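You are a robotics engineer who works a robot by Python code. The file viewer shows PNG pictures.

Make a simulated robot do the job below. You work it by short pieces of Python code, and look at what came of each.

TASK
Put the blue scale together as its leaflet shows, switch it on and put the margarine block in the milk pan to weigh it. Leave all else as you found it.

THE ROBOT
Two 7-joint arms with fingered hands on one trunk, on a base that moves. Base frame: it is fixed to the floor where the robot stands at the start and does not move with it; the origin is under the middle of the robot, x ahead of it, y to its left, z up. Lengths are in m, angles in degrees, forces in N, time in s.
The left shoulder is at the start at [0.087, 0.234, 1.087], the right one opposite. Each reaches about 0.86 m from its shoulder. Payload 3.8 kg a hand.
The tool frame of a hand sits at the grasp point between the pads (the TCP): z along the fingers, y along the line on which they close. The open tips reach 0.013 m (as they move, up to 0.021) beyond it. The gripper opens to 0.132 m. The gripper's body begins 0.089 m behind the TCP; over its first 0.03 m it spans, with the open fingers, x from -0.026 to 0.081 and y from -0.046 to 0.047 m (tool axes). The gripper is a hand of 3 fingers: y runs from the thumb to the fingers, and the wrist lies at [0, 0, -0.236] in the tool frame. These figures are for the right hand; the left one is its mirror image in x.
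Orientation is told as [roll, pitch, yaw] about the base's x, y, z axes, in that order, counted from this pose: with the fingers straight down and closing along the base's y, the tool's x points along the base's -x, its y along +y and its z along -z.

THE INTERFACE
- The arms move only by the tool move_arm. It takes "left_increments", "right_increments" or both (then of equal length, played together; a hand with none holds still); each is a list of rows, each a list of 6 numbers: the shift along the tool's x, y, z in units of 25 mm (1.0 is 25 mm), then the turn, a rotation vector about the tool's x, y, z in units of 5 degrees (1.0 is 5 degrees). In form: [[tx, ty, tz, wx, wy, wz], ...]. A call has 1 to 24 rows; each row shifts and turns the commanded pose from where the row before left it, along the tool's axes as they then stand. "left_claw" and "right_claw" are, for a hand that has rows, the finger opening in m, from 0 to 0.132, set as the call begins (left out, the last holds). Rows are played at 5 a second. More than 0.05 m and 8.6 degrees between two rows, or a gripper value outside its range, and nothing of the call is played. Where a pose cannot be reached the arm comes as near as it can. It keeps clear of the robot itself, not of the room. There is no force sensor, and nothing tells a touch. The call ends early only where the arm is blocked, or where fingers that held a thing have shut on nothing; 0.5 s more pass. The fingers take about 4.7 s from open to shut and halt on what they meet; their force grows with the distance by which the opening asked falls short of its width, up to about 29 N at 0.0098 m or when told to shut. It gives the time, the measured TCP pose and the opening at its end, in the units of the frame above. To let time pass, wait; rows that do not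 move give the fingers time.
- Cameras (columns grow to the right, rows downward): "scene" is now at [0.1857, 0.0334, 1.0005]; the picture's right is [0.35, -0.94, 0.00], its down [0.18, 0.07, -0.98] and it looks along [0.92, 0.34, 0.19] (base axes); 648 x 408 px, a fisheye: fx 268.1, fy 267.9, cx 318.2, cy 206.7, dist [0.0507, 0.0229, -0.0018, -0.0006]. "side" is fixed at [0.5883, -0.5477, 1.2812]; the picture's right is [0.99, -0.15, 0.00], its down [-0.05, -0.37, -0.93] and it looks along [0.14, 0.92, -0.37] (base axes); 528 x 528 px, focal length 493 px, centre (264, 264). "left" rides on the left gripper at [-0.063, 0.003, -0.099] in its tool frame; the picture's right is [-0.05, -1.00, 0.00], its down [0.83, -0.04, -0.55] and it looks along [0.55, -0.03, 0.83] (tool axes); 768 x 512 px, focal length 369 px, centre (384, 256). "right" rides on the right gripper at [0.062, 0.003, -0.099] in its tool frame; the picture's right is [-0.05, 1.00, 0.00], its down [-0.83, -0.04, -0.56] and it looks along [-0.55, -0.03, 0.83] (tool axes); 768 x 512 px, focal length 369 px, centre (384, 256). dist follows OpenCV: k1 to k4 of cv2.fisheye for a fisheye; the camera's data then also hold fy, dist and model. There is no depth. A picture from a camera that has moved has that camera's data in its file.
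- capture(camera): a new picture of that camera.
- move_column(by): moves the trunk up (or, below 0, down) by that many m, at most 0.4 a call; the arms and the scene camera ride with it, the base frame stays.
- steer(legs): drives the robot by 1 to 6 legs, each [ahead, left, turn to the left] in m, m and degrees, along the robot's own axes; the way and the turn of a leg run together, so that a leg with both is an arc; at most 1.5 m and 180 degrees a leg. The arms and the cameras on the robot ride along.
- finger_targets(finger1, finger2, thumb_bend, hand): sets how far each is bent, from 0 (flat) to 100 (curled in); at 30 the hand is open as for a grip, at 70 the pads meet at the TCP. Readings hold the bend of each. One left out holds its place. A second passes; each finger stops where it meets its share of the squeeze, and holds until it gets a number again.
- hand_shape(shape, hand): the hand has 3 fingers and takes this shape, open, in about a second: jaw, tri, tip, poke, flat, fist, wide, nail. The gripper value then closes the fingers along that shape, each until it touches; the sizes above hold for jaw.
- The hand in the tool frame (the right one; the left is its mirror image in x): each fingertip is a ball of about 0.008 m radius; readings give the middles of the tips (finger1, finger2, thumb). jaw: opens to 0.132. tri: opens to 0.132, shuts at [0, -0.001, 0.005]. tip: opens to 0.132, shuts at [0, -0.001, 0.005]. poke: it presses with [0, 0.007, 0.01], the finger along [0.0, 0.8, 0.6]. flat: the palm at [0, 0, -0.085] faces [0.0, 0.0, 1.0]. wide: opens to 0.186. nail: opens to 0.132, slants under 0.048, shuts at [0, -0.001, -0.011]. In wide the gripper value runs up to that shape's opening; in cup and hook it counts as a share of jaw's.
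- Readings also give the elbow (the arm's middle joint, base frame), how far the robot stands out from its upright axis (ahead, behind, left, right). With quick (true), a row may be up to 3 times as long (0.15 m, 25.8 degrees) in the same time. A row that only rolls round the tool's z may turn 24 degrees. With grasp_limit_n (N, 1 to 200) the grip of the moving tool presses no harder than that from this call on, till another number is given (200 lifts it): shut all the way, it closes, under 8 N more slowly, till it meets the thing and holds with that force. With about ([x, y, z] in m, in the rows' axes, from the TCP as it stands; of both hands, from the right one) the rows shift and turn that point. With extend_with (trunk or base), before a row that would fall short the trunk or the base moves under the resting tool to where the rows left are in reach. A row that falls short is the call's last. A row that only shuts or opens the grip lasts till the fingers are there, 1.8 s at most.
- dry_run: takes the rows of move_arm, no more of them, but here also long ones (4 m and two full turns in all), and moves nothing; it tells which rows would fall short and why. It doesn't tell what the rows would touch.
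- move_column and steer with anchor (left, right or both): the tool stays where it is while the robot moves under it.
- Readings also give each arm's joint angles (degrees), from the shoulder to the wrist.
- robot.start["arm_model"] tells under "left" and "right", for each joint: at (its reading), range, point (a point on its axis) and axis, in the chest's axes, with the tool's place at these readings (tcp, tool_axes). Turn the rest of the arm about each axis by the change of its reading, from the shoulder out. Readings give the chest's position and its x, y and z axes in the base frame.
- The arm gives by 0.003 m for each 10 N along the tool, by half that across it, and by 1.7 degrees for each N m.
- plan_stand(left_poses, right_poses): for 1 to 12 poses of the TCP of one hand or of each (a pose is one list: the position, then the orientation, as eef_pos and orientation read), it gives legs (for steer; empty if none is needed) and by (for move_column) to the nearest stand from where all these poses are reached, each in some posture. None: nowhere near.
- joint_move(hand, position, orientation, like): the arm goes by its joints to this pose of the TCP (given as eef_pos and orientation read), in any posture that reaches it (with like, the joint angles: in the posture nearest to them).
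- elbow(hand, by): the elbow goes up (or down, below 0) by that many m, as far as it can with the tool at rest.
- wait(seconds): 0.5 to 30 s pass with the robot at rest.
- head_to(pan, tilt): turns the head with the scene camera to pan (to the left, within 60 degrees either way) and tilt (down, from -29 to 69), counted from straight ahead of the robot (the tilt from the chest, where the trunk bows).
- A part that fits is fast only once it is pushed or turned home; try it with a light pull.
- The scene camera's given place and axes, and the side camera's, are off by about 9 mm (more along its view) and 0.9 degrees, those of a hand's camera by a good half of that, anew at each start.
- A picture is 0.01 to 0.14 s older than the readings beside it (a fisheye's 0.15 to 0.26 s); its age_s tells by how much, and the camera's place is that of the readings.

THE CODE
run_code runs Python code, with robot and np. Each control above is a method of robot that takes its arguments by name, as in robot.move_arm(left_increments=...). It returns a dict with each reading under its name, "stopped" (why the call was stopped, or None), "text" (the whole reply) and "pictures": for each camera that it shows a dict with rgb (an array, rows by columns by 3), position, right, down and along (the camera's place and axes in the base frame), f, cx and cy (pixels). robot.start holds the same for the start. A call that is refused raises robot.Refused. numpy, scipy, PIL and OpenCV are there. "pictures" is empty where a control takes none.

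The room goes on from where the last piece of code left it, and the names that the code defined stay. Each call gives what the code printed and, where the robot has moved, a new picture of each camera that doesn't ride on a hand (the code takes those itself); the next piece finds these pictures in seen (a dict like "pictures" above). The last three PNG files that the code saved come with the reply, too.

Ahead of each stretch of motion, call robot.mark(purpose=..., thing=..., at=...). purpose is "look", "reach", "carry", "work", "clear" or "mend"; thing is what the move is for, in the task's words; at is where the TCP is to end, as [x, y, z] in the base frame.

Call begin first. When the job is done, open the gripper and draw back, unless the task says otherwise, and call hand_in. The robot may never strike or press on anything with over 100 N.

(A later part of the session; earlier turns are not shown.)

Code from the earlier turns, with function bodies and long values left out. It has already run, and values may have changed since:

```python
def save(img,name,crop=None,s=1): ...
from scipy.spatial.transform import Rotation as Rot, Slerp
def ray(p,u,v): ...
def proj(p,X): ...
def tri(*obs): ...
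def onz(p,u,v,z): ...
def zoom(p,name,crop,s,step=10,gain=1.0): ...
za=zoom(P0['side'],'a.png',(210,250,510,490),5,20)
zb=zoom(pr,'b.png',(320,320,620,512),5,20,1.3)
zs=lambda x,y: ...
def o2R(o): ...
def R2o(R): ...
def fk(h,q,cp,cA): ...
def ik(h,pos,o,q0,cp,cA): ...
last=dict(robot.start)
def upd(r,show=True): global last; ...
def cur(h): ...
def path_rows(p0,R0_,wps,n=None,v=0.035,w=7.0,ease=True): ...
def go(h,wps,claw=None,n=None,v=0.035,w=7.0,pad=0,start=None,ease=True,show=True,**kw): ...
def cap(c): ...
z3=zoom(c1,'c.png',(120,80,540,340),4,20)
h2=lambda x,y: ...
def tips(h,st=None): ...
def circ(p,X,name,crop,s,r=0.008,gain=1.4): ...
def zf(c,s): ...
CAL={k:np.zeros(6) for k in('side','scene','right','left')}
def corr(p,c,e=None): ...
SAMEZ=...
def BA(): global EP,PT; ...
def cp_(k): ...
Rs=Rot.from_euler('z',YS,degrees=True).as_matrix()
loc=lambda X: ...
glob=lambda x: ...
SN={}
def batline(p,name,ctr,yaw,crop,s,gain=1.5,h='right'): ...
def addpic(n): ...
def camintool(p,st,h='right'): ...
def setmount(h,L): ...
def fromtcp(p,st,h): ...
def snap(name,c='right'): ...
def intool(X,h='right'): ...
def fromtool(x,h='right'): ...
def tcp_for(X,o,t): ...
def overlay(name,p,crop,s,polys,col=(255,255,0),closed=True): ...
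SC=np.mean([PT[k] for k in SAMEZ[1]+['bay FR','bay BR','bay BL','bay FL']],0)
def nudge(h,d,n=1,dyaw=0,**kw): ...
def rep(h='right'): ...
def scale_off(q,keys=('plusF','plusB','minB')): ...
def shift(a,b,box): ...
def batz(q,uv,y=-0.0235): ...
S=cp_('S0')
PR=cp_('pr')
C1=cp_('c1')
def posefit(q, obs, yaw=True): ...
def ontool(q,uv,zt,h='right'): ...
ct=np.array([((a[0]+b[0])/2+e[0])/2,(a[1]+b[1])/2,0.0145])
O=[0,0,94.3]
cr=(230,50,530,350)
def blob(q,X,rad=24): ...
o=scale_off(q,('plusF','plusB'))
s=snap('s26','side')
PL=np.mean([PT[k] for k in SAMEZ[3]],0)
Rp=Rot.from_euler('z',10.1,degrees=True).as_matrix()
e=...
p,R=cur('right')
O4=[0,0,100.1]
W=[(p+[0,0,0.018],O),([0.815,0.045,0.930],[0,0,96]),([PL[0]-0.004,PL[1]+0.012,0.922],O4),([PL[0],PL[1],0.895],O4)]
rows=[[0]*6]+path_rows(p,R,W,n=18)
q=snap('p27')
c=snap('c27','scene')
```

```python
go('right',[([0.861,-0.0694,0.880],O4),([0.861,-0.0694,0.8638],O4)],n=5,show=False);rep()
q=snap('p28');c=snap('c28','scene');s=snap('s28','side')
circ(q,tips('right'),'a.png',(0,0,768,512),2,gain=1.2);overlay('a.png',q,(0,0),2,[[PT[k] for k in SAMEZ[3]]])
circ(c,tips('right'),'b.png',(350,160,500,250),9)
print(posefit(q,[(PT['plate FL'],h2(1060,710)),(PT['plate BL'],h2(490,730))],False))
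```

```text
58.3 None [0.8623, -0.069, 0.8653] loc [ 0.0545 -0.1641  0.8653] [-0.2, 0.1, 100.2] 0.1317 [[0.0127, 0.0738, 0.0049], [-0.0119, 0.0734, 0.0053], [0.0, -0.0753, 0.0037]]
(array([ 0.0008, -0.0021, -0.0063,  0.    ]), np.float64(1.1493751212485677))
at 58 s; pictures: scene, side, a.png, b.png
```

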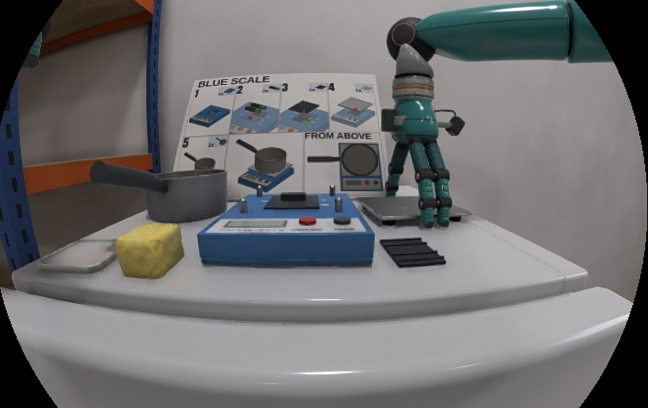

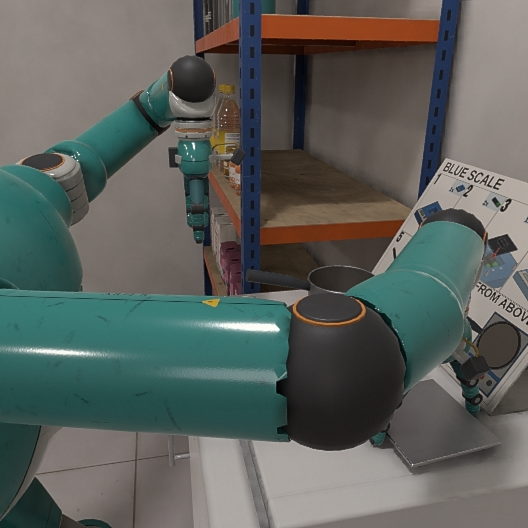

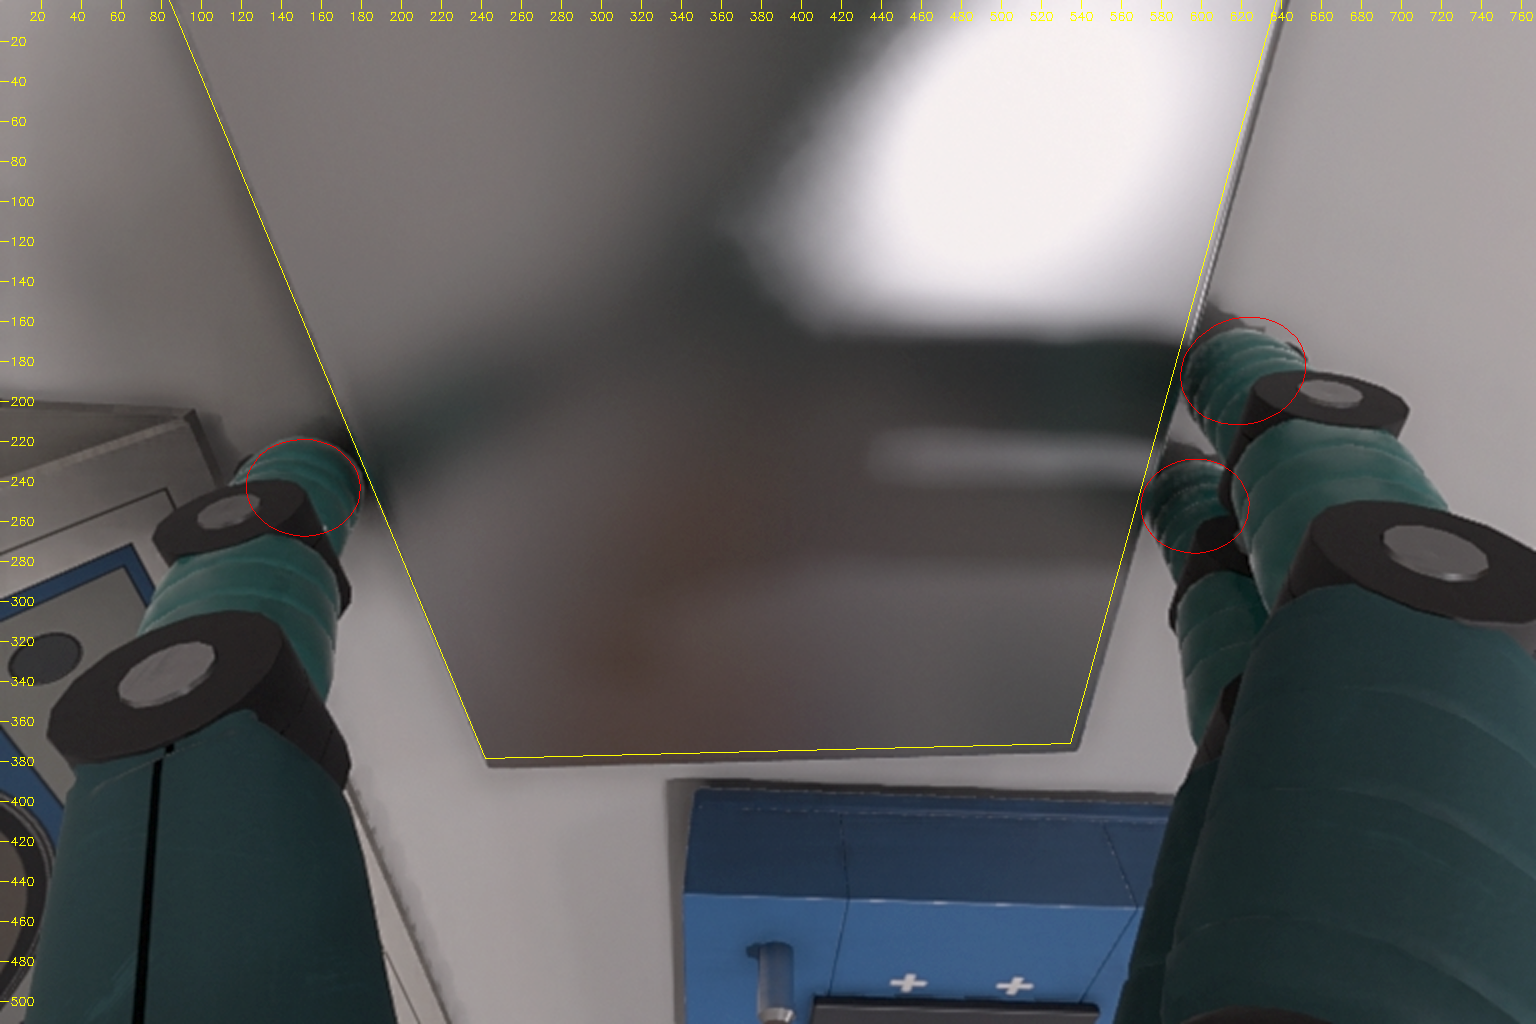

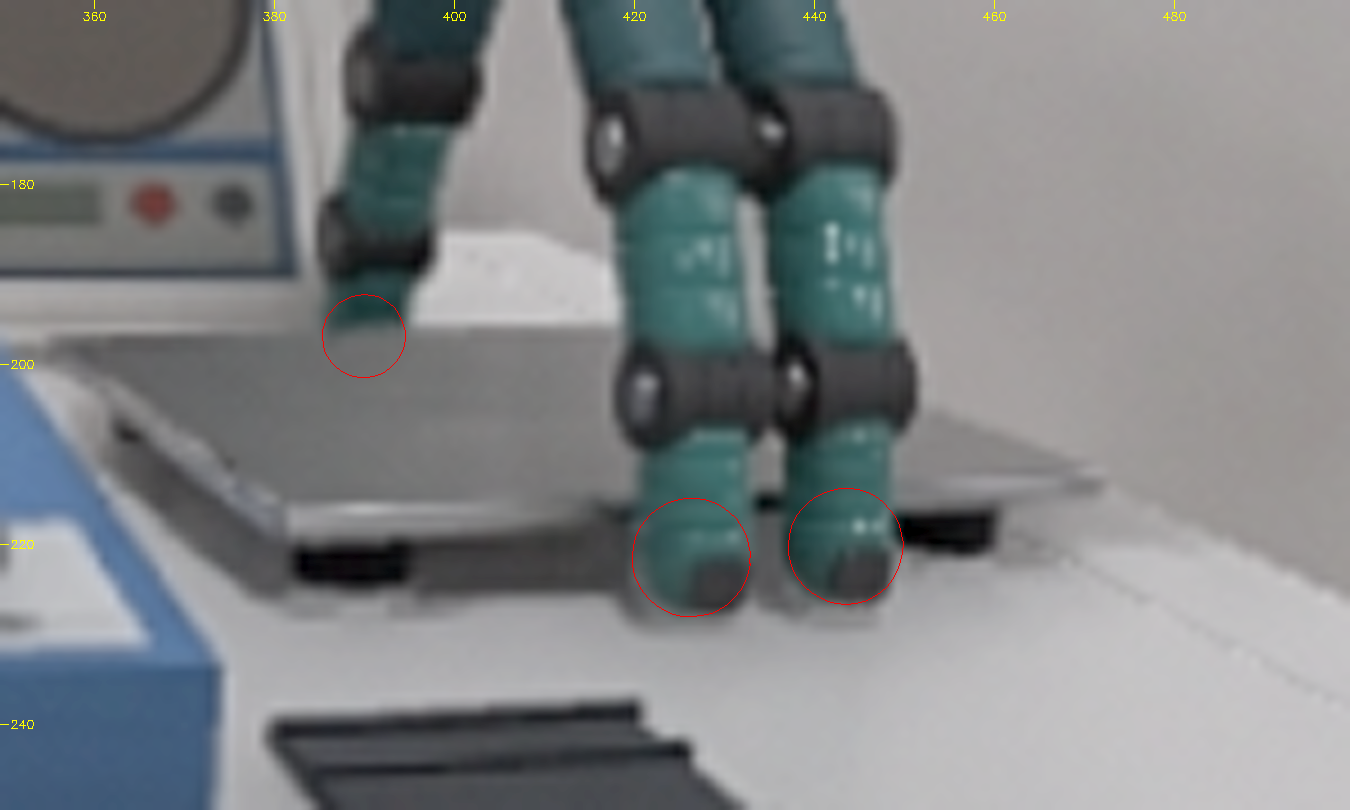

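```python
print(posefit(q,[(PT['plate FL'],h2(1078,750)),(PT['plate BL'],h2(488,767))],False))
upd(robot.move_arm(right_increments=[[0]*6],right_claw=0.10,grasp_limit_n=22),False);rep()
q=snap('p29');stg=dict(last);qg=q
robot.mark(purpose='carry',thing='weighing plate',at=[SC[0],SC[1],0.899])
nudge('right',[0,0,0.02],n=4);rep()
q=snap('p30');c=snap('c30','scene')
zoom(qg,'c.png',(220,340,560,410),4,20)
circ(q,tips('right'),'a.png',(0,0,768,512),2,gain=1.2)
circ(c,tips('right'),'b.png',(350,150,500,240),9)
```

```text
(array([-0.0011,  0.0001,  0.0017,  0.    ]), np.float64(0.4878136446765211))
59.3 None [0.8623, -0.0691, 0.8655] loc [ 0.0545 -0.1642  0.8655] [-0.3, 0.1, 100.2] 0.1209 [[0.0123, 0.0666, 0.005], [-0.0119, 0.0666, 0.0061], [0.0, -0.0681, 0.0044]]
60.7 None [0.8613, -0.07, 0.8854] loc [ 0.0534 -0.1651  0.8854] [-0.2, 0.1, 100.2] 0.1198 [[0.0123, 0.0666, 0.005], [-0.0119, 0.0666, 0.0061], [0.0, -0.0681, 0.0044]]
at 61 s; pictures: scene, side, c.png, a.png, b.png
```

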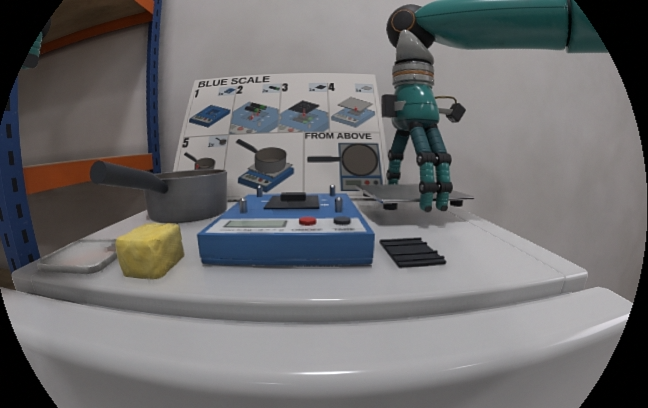

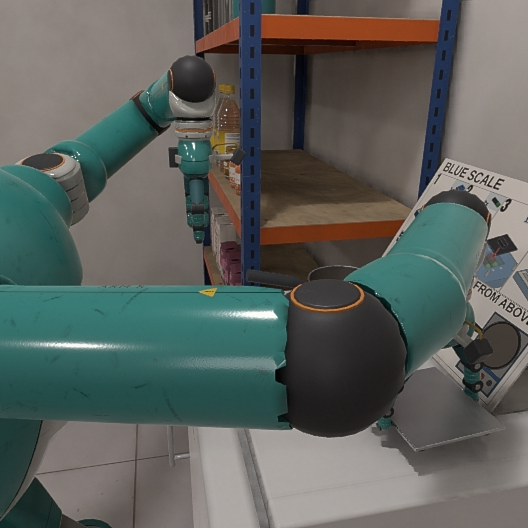

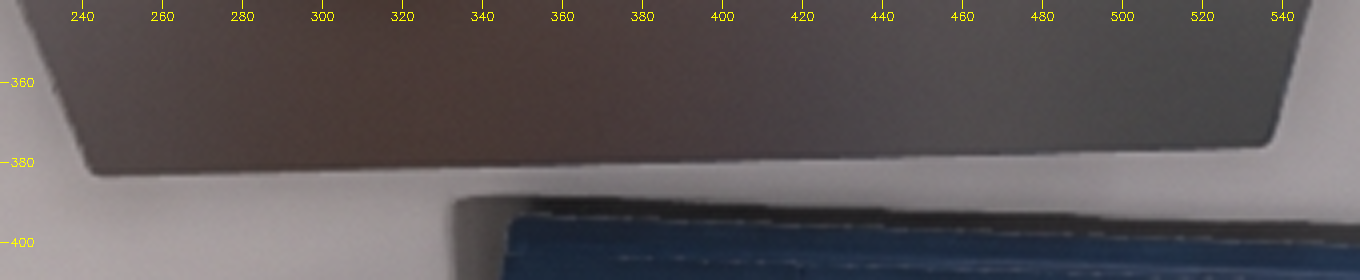

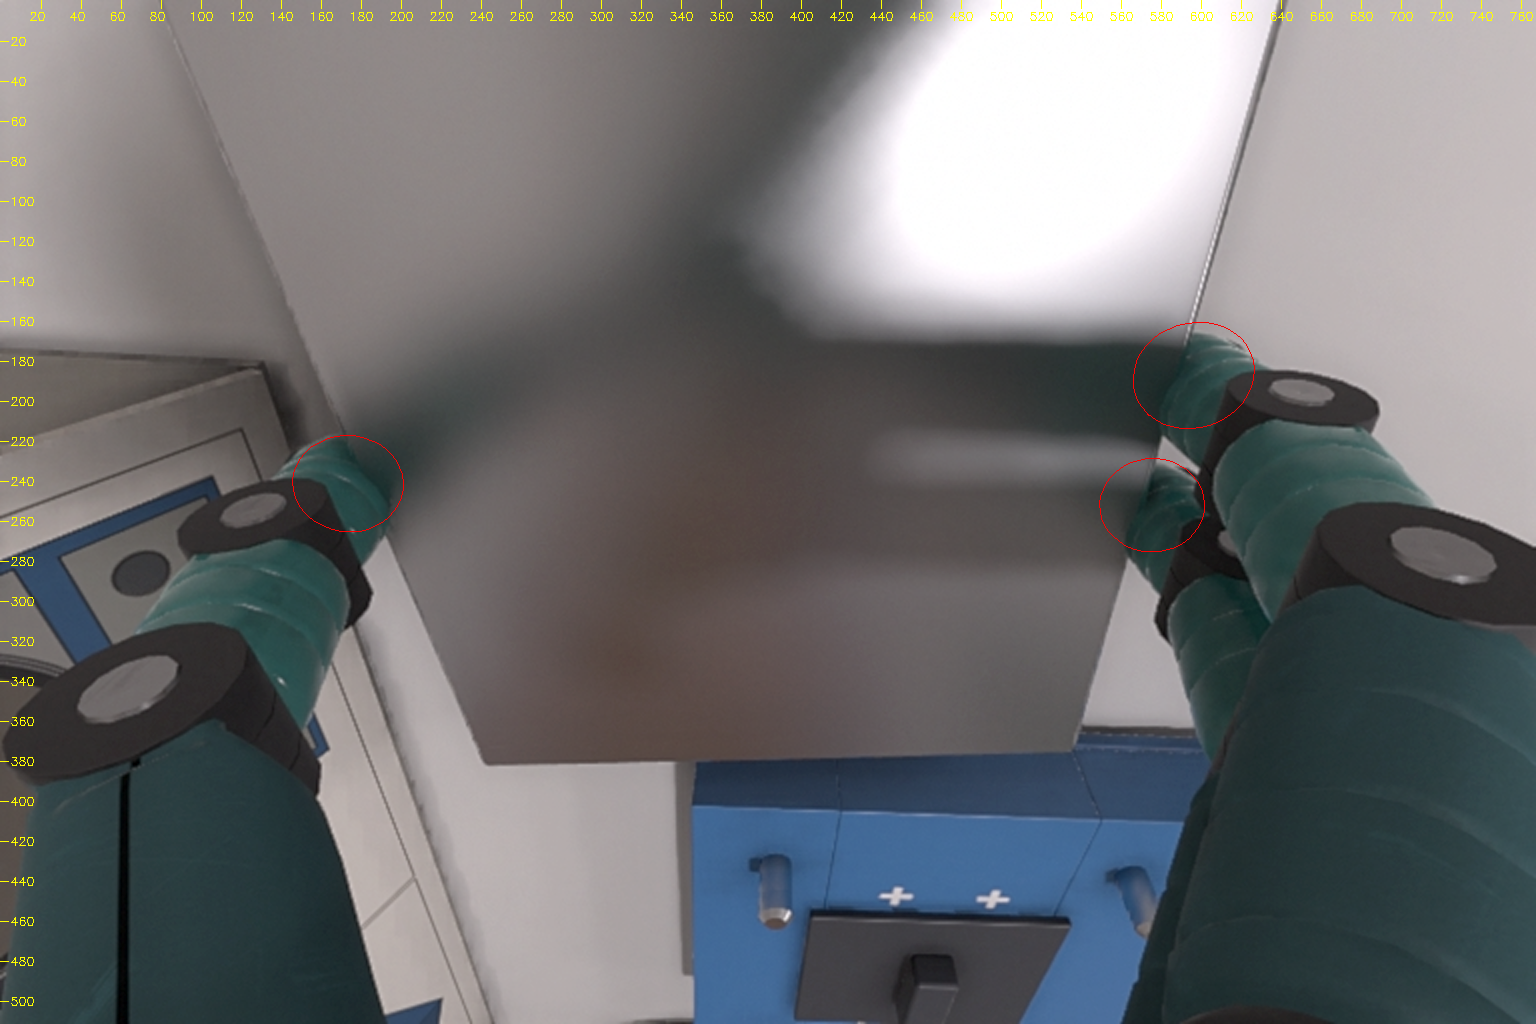

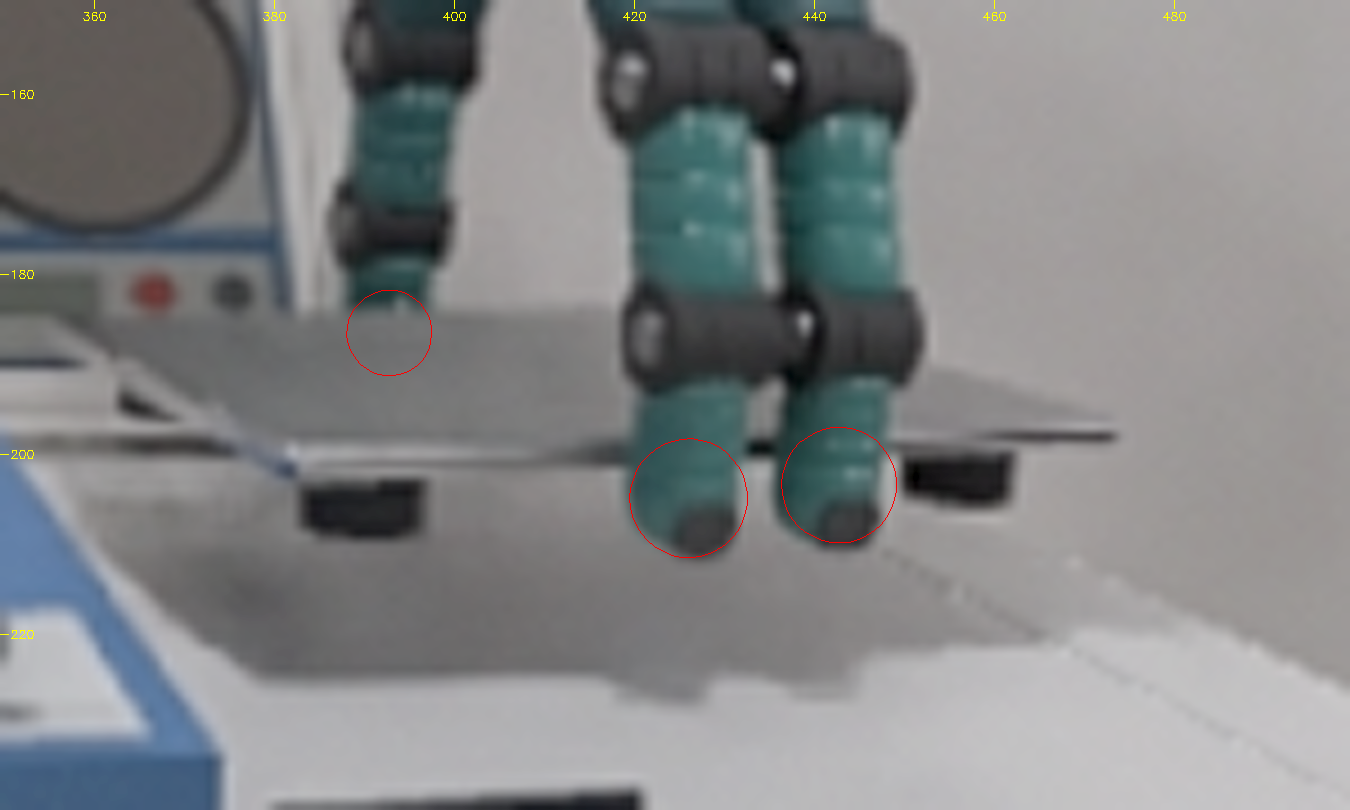

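```python
for zt in (0.0,0.001,0.002):
    P_=[ontool(q,h2(*u),zt) for u in[(485,765),(1076,751),(171,25),(298,327),(1286,0),(1201,300)]];print(zt,[x[:2] for x in P_])
```

```text
0.0 [array([-0.0674, -0.0618]), array([-0.0687,  0.0621]), array([ 0.0634, -0.0631]), array([ 0.0281, -0.0629]), array([0.0595, 0.0623]), array([0.0257, 0.0621])]
0.001 [array([-0.0687, -0.0624]), array([-0.07  ,  0.0626]), array([ 0.0634, -0.0638]), array([ 0.0278, -0.0636]), array([0.0595, 0.0629]), array([0.0254, 0.0627])]
0.002 [array([-0.07  , -0.0631]), array([-0.0713,  0.0632]), array([ 0.0635, -0.0645]), array([ 0.0274, -0.0643]), array([0.0595, 0.0635]), array([0.0251, 0.0632])]
at 61 s; pictures: none, as the robot has not moved
```

```python
pt=np.array([0,-0.0003,-0.001]);O=[0,0,94.3]
tg=tcp_for(glob([0,0,0.9145]),O,pt)
go('right',[([0.858,-0.066,0.918],O4),([0.842,-0.03,0.938],[0,0,98.5]),([tg[0]+0.006,tg[1]-0.016,0.938],O),([tg[0],tg[1],0.928],O),(tg,O)],v=0.022,show=False);rep()
q=snap('p31');c=snap('c31','scene');s=snap('s31','side')
circ(q,tips('right'),'a.png',(0,0,768,512),2,gain=1.2);overlay('a.png',q,(0,0),2,[[PT[k] for k in ['scale FR top','scale FL top','scale BL top','scale BR top']]])
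zoom(c,'b.png',(215,160,365,240),10,20,1.6)
zoom(s,'c.png',(270,290,410,400),10,20,1.6)
```

```text
63.5 None [0.7958, 0.0899, 0.9134] loc [ 0.0001 -0.0007  0.9134] [0.0, -0.1, 94.7] 0.1198 [[0.0123, 0.0666, 0.005], [-0.0119, 0.0666, 0.0061], [0.0, -0.0681, 0.0044]]
at 63 s; pictures: scene, side, a.png, b.png, c.png
```

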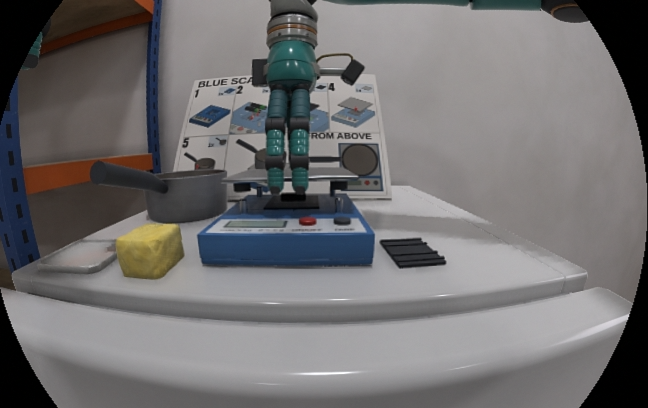

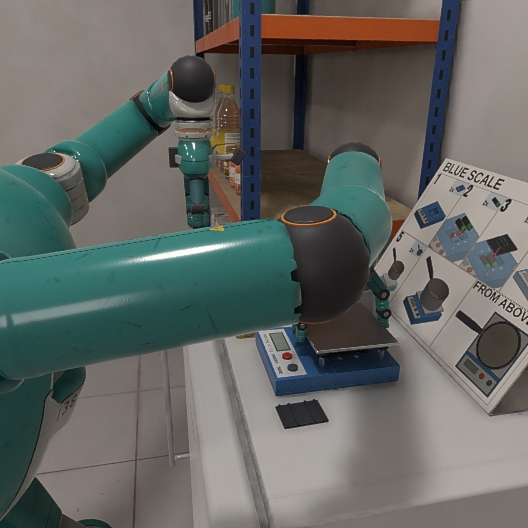

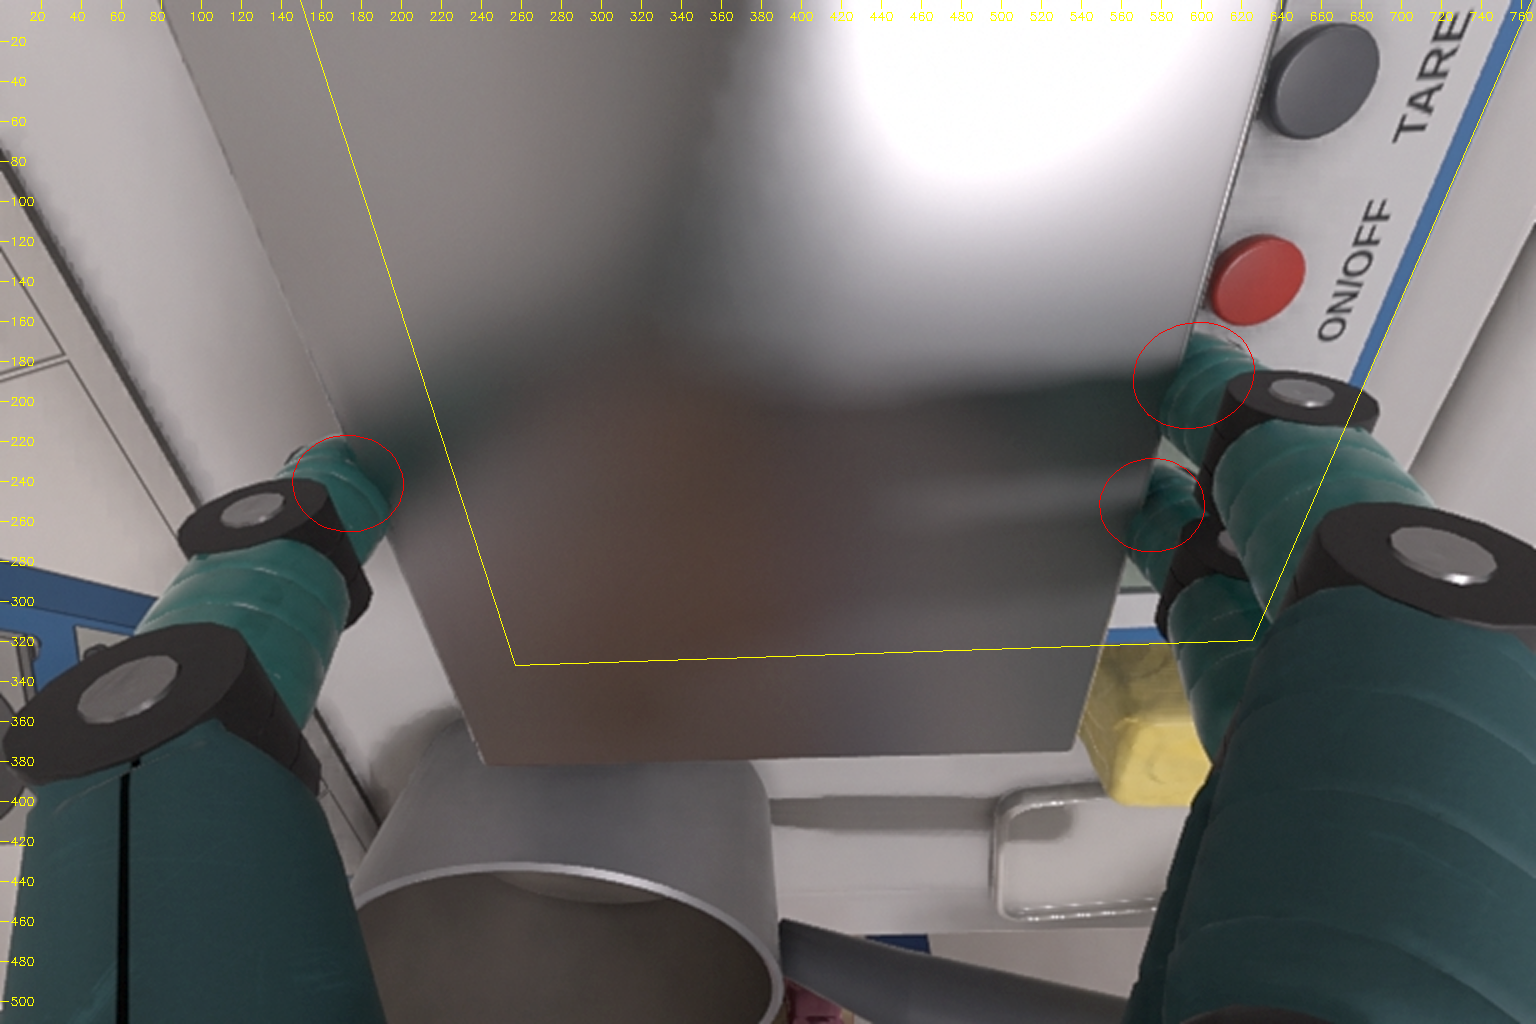

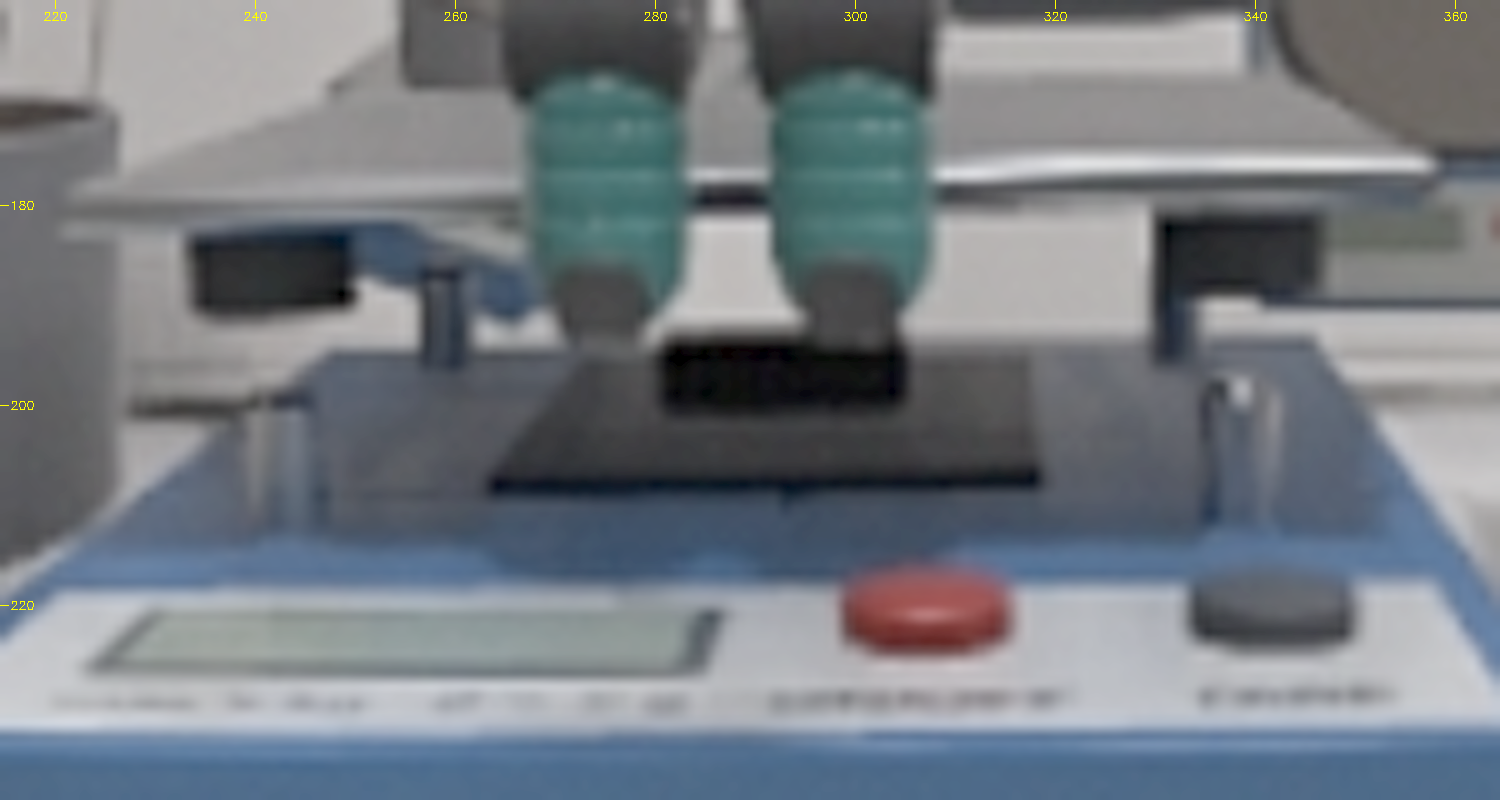

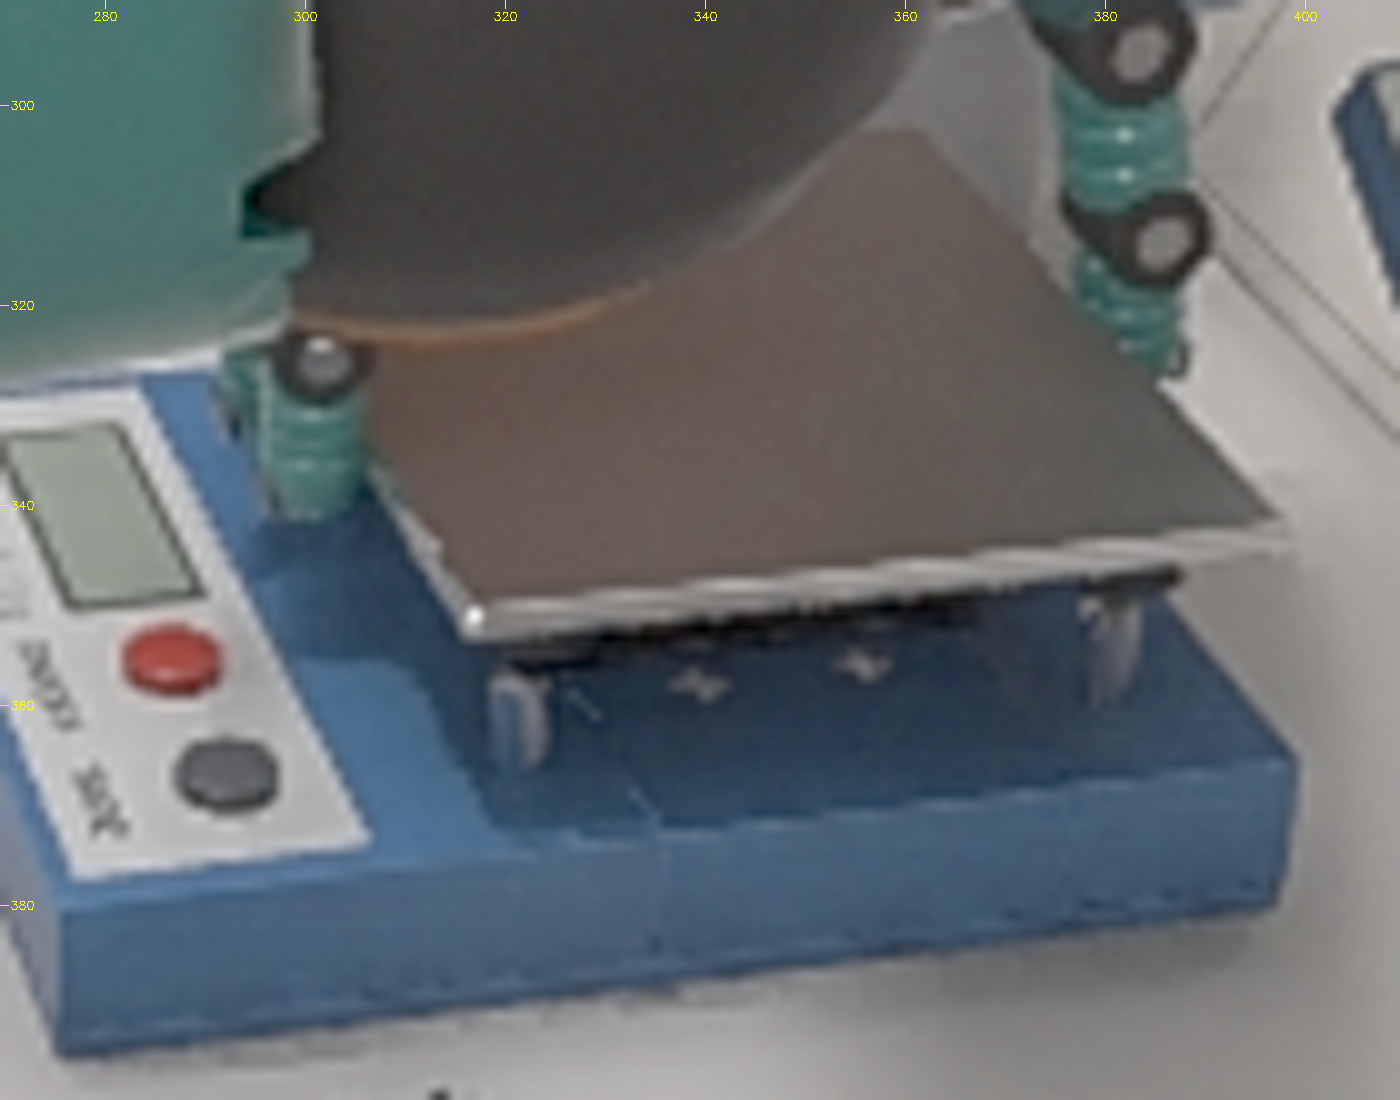

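```python
g=zf((270,290),10);S=corr(SN['s31'][0],CAL['side'],EP['S0'])
for z in (0.913,0.914,0.915):
    print(z,[loc(onz(S,*g(*u),z))[:2] for u in[(466,622),(1293,536)]],loc(onz(S,*g(915,130),z+0.0015))[:2])
print([loc(onz(S,*g(*u),0.8793))[:2] for u in[(58,908),(1297,757)]])
print(Rs.T@(onz(q,*h2(1260,280),0.883)-PT['red']),Rs.T@(onz(q,*h2(1326,80),0.883)-PT['grey']))
cs=[glob([a*0.062,b*0.067,0.914]) for a,b in[(-1,-1),(1,-1),(1,1),(-1,1)]]
t=np.linspace(0,6.29,30)
socks=[[glob([a*0.045+0.008*np.cos(u),b*0.05+0.008*np.sin(u),0.902]) for u in t] for a,b in[(-1,-1),(1,-1)]]
zoom(S,'c.png',(270,290,410,400),10,20,1.8);overlay('c.png',S,(270,290),10,[cs]+socks)
```

```text
0.913 [array([-0.059 , -0.0638]), array([ 0.0643, -0.065 ])] [0.0608 0.0652]
0.914 [array([-0.0596, -0.0653]), array([ 0.0634, -0.0666])] [0.0599 0.0633]
0.915 [array([-0.0601, -0.0668]), array([ 0.0625, -0.0681])] [0.059  0.0614]
[array([-0.1181, -0.0713]), array([ 0.0662, -0.0707])]
[-0.0006 -0.0012 -0.0001] [-0.0007 -0.0011  0.0001]
at 63 s; pictures: c.png
```

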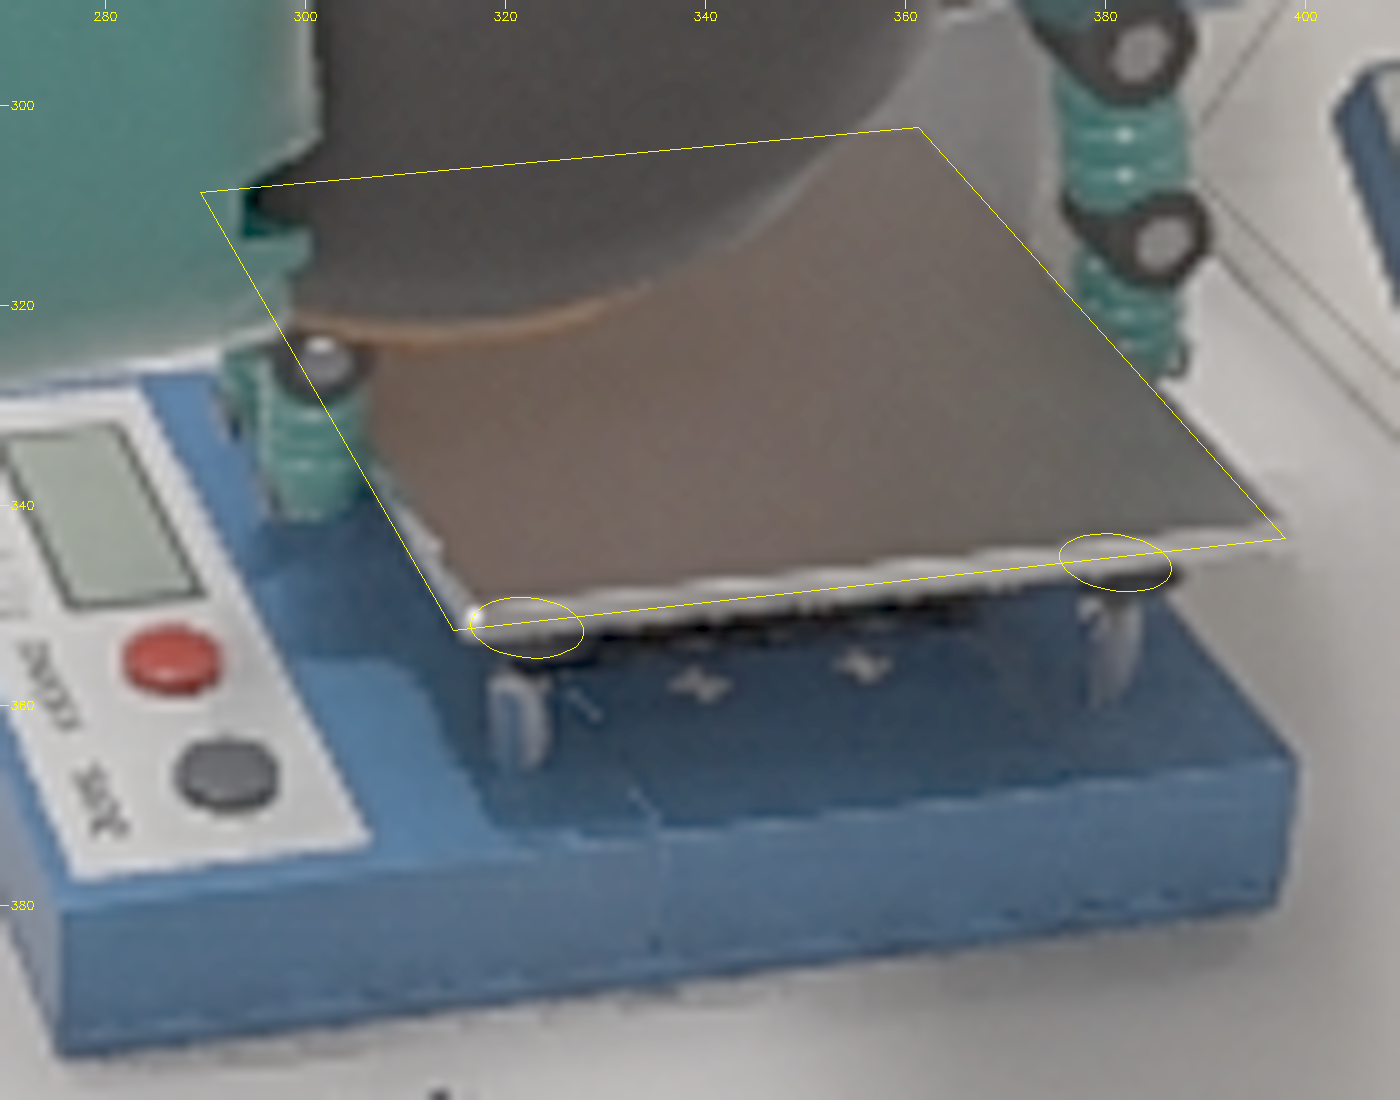

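```python
pfree=cur('right')
nudge('right',Rs@[-0.0005,-0.0002,-0.0105],n=4,dyaw=-0.5);rep()
def platelook(n):
    global q,c,s
    q=snap('p'+n);c=snap('c'+n,'scene');s=snap('s'+n,'side')
    zoom(c,'b.png',(215,160,365,240),10,20,1.6)
    zoom(s,'c.png',(270,290,410,400),10,20,1.8)
    z=last['right_eef_pos'][2]+0.0006
    overlay('c.png',s,(270,290),10,[[glob([a*0.062,b*0.067,z]) for a,b in[(-1,-1),(1,-1),(1,1),(-1,1)]]])
    circ(q,tips('right'),'a.png',(0,0,768,512),2,gain=1.2);overlay('a.png',q,(0,0),2,[[PT[k] for k in ['scale FR top','scale FL top','scale BL top','scale BR top']]])
platelook('32')
```

```text
64.6 None [0.7957, 0.0904, 0.9041] loc [ 0.     -0.0002  0.9041] [0.0, -0.2, 93.7] 0.1198 [[0.0123, 0.0666, 0.005], [-0.0119, 0.0666, 0.0061], [0.0, -0.0681, 0.0044]]
at 65 s; pictures: scene, side, b.png, c.png, a.png
```

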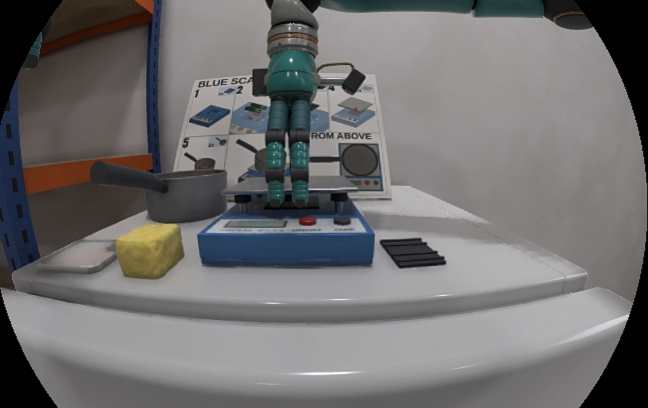

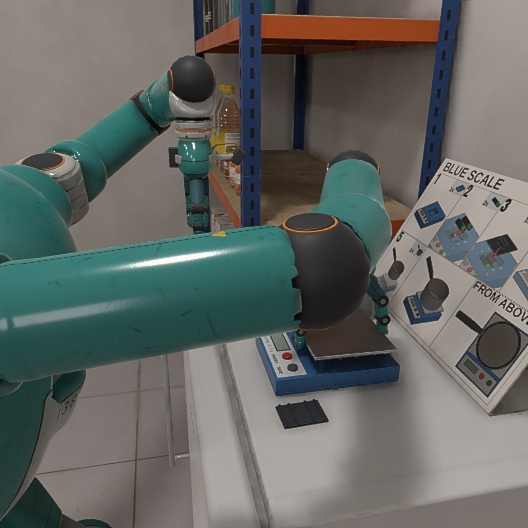

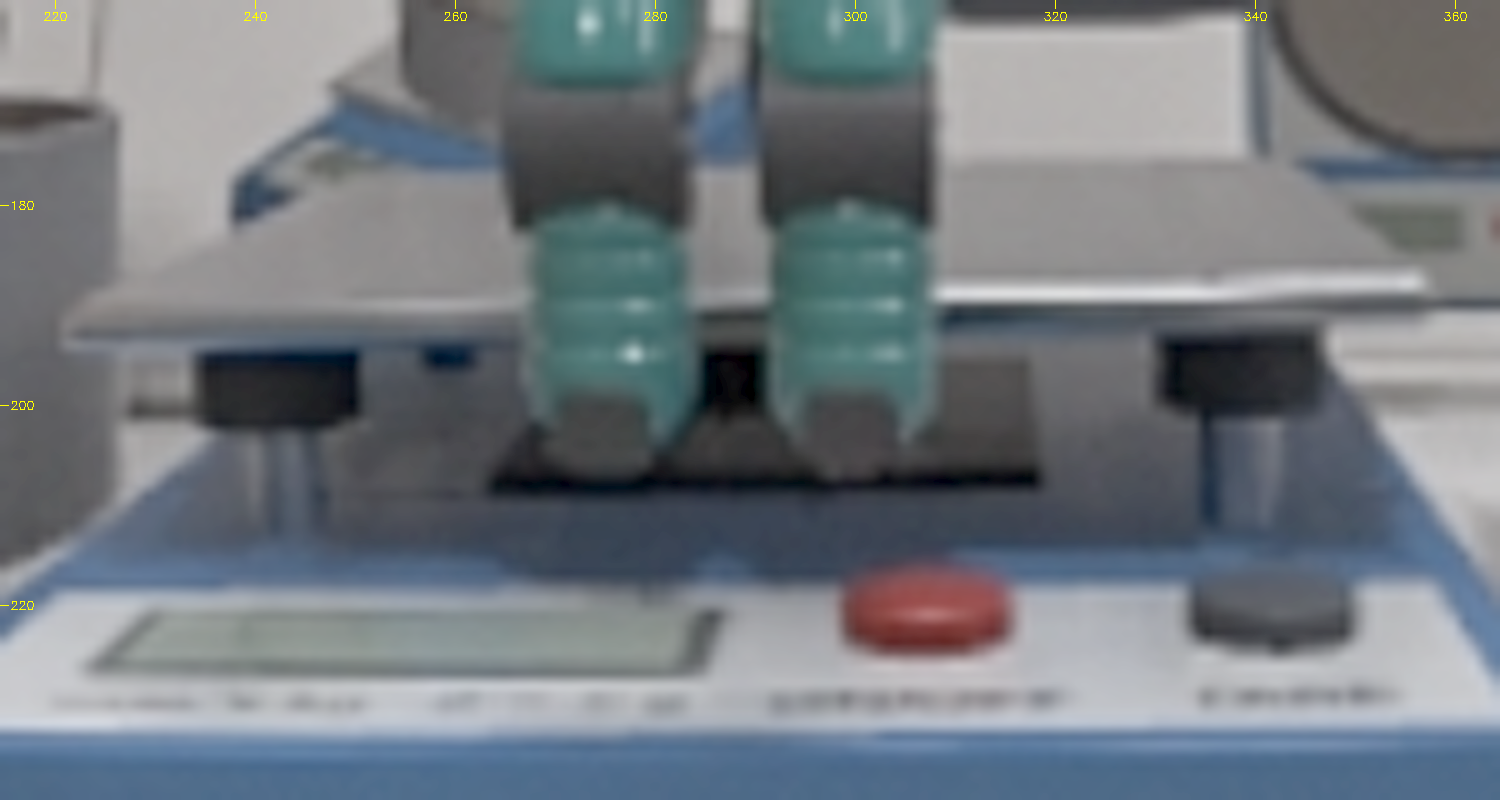

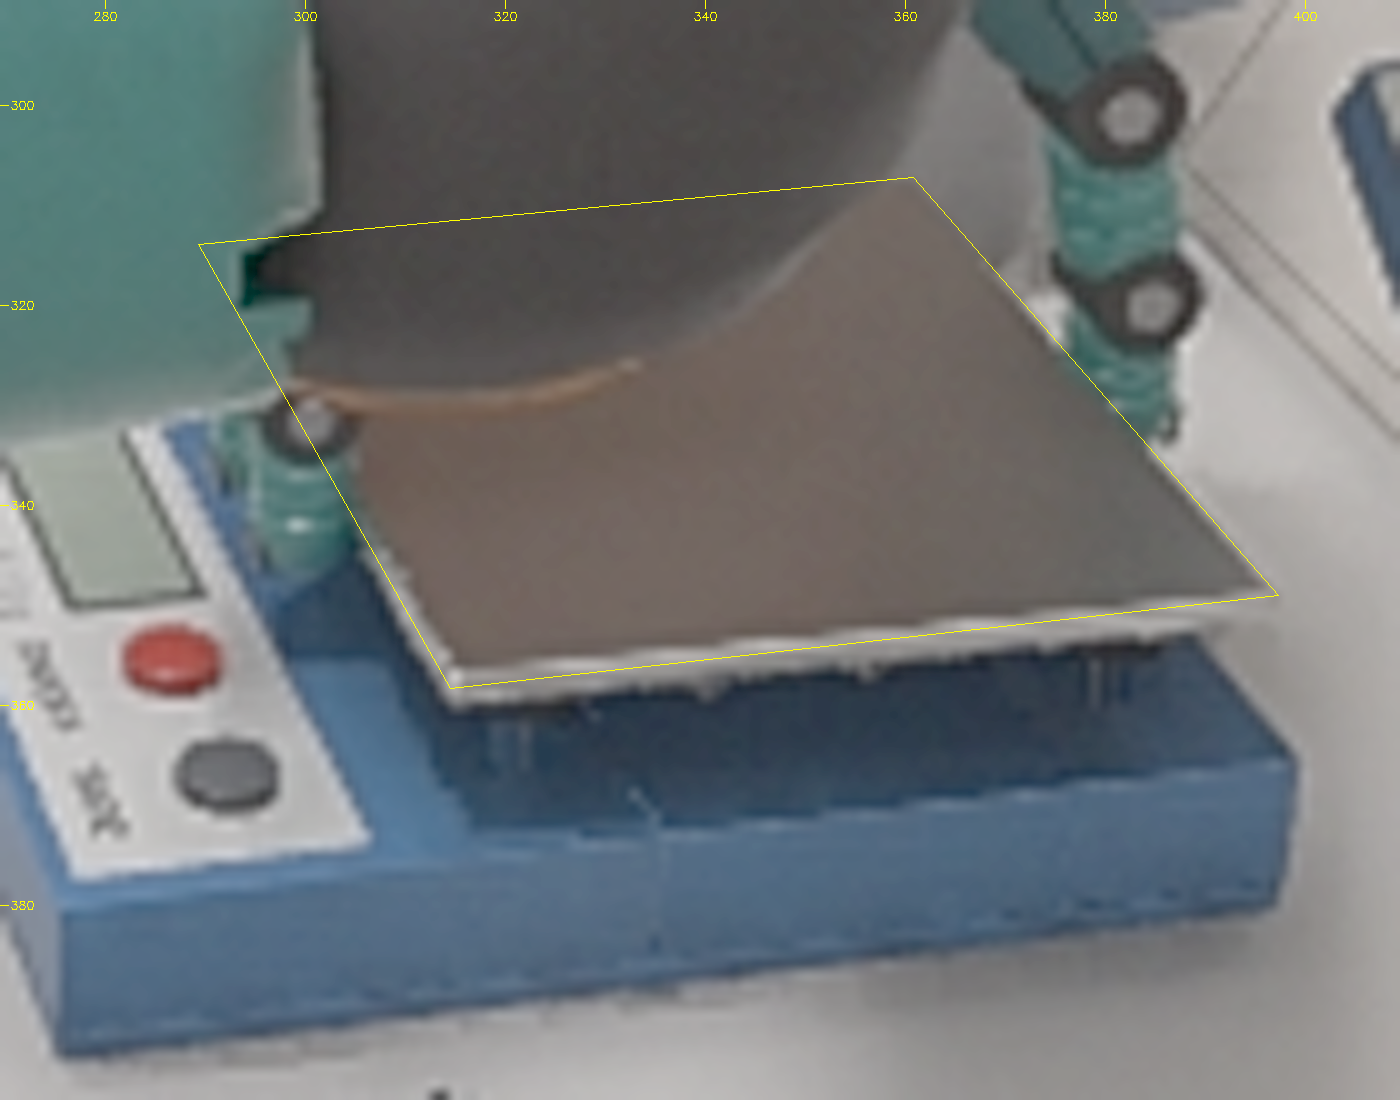

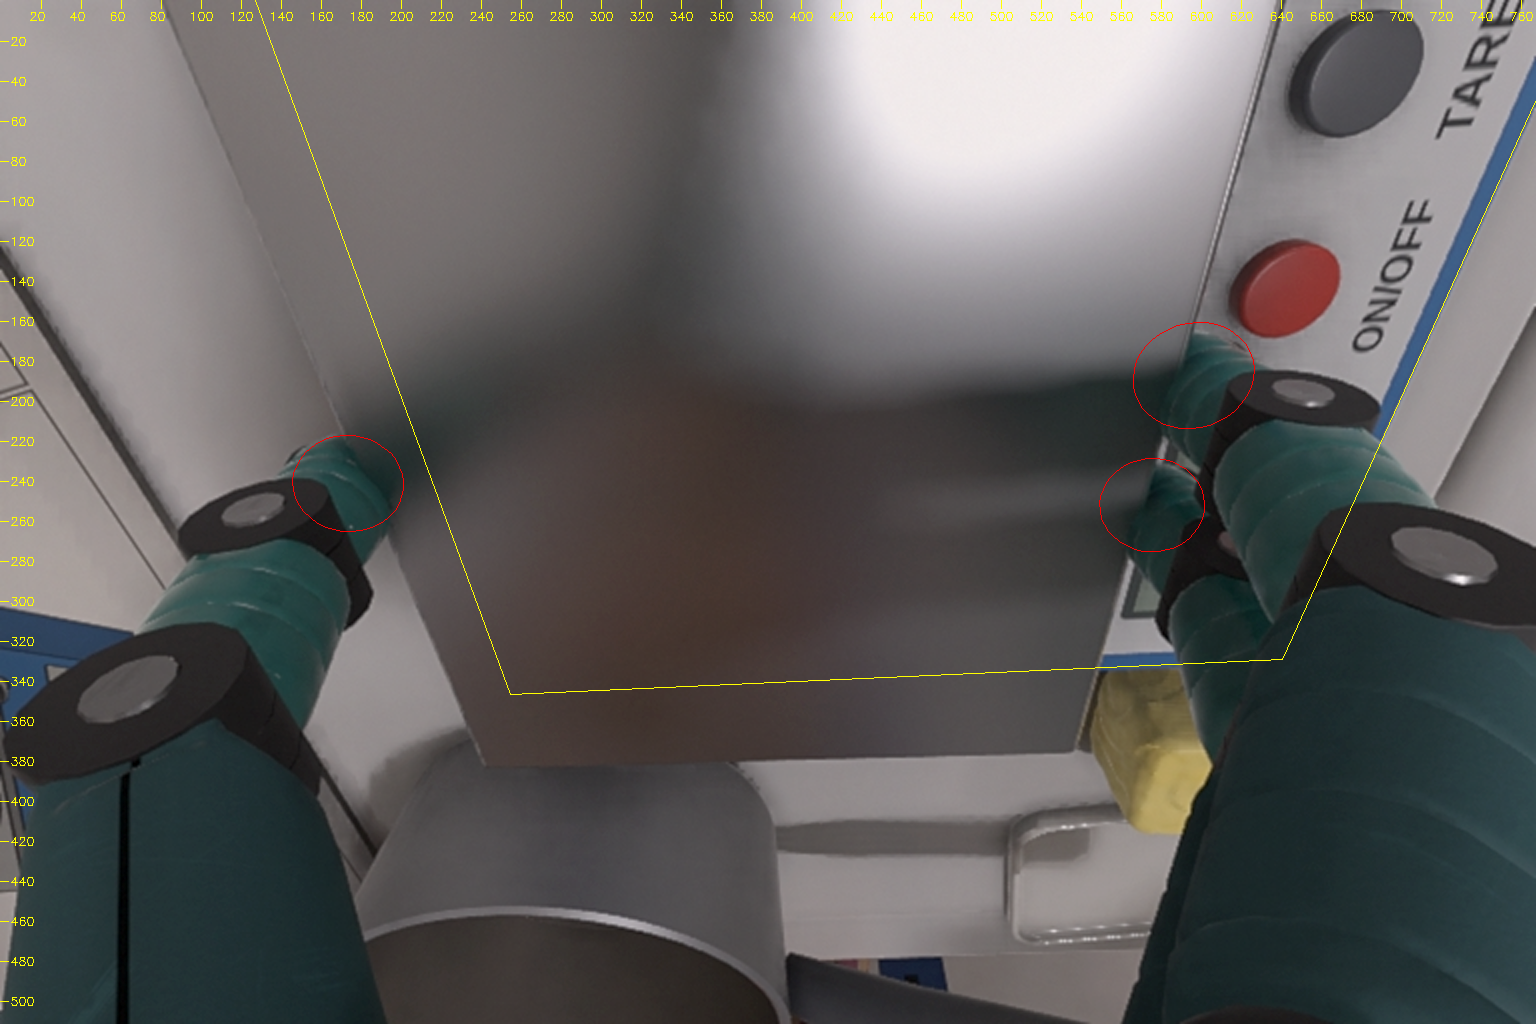

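```python
robot.mark(purpose='work',thing='weighing plate',at=[SC[0],SC[1],0.897])
pfree=cur('right')
nudge('right',[0,0,-0.0105],n=5);rep()
platelook('33')
```

```text
65.6 None [0.795, 0.0904, 0.8968] loc [-0.0007 -0.0001  0.8968] [-0.3, -0.4, 93.8] 0.1195 [[0.0123, 0.0666, 0.005], [-0.0119, 0.0666, 0.0061], [0.0, -0.0681, 0.0044]]
at 66 s; pictures: scene, side, b.png, c.png, a.png
```

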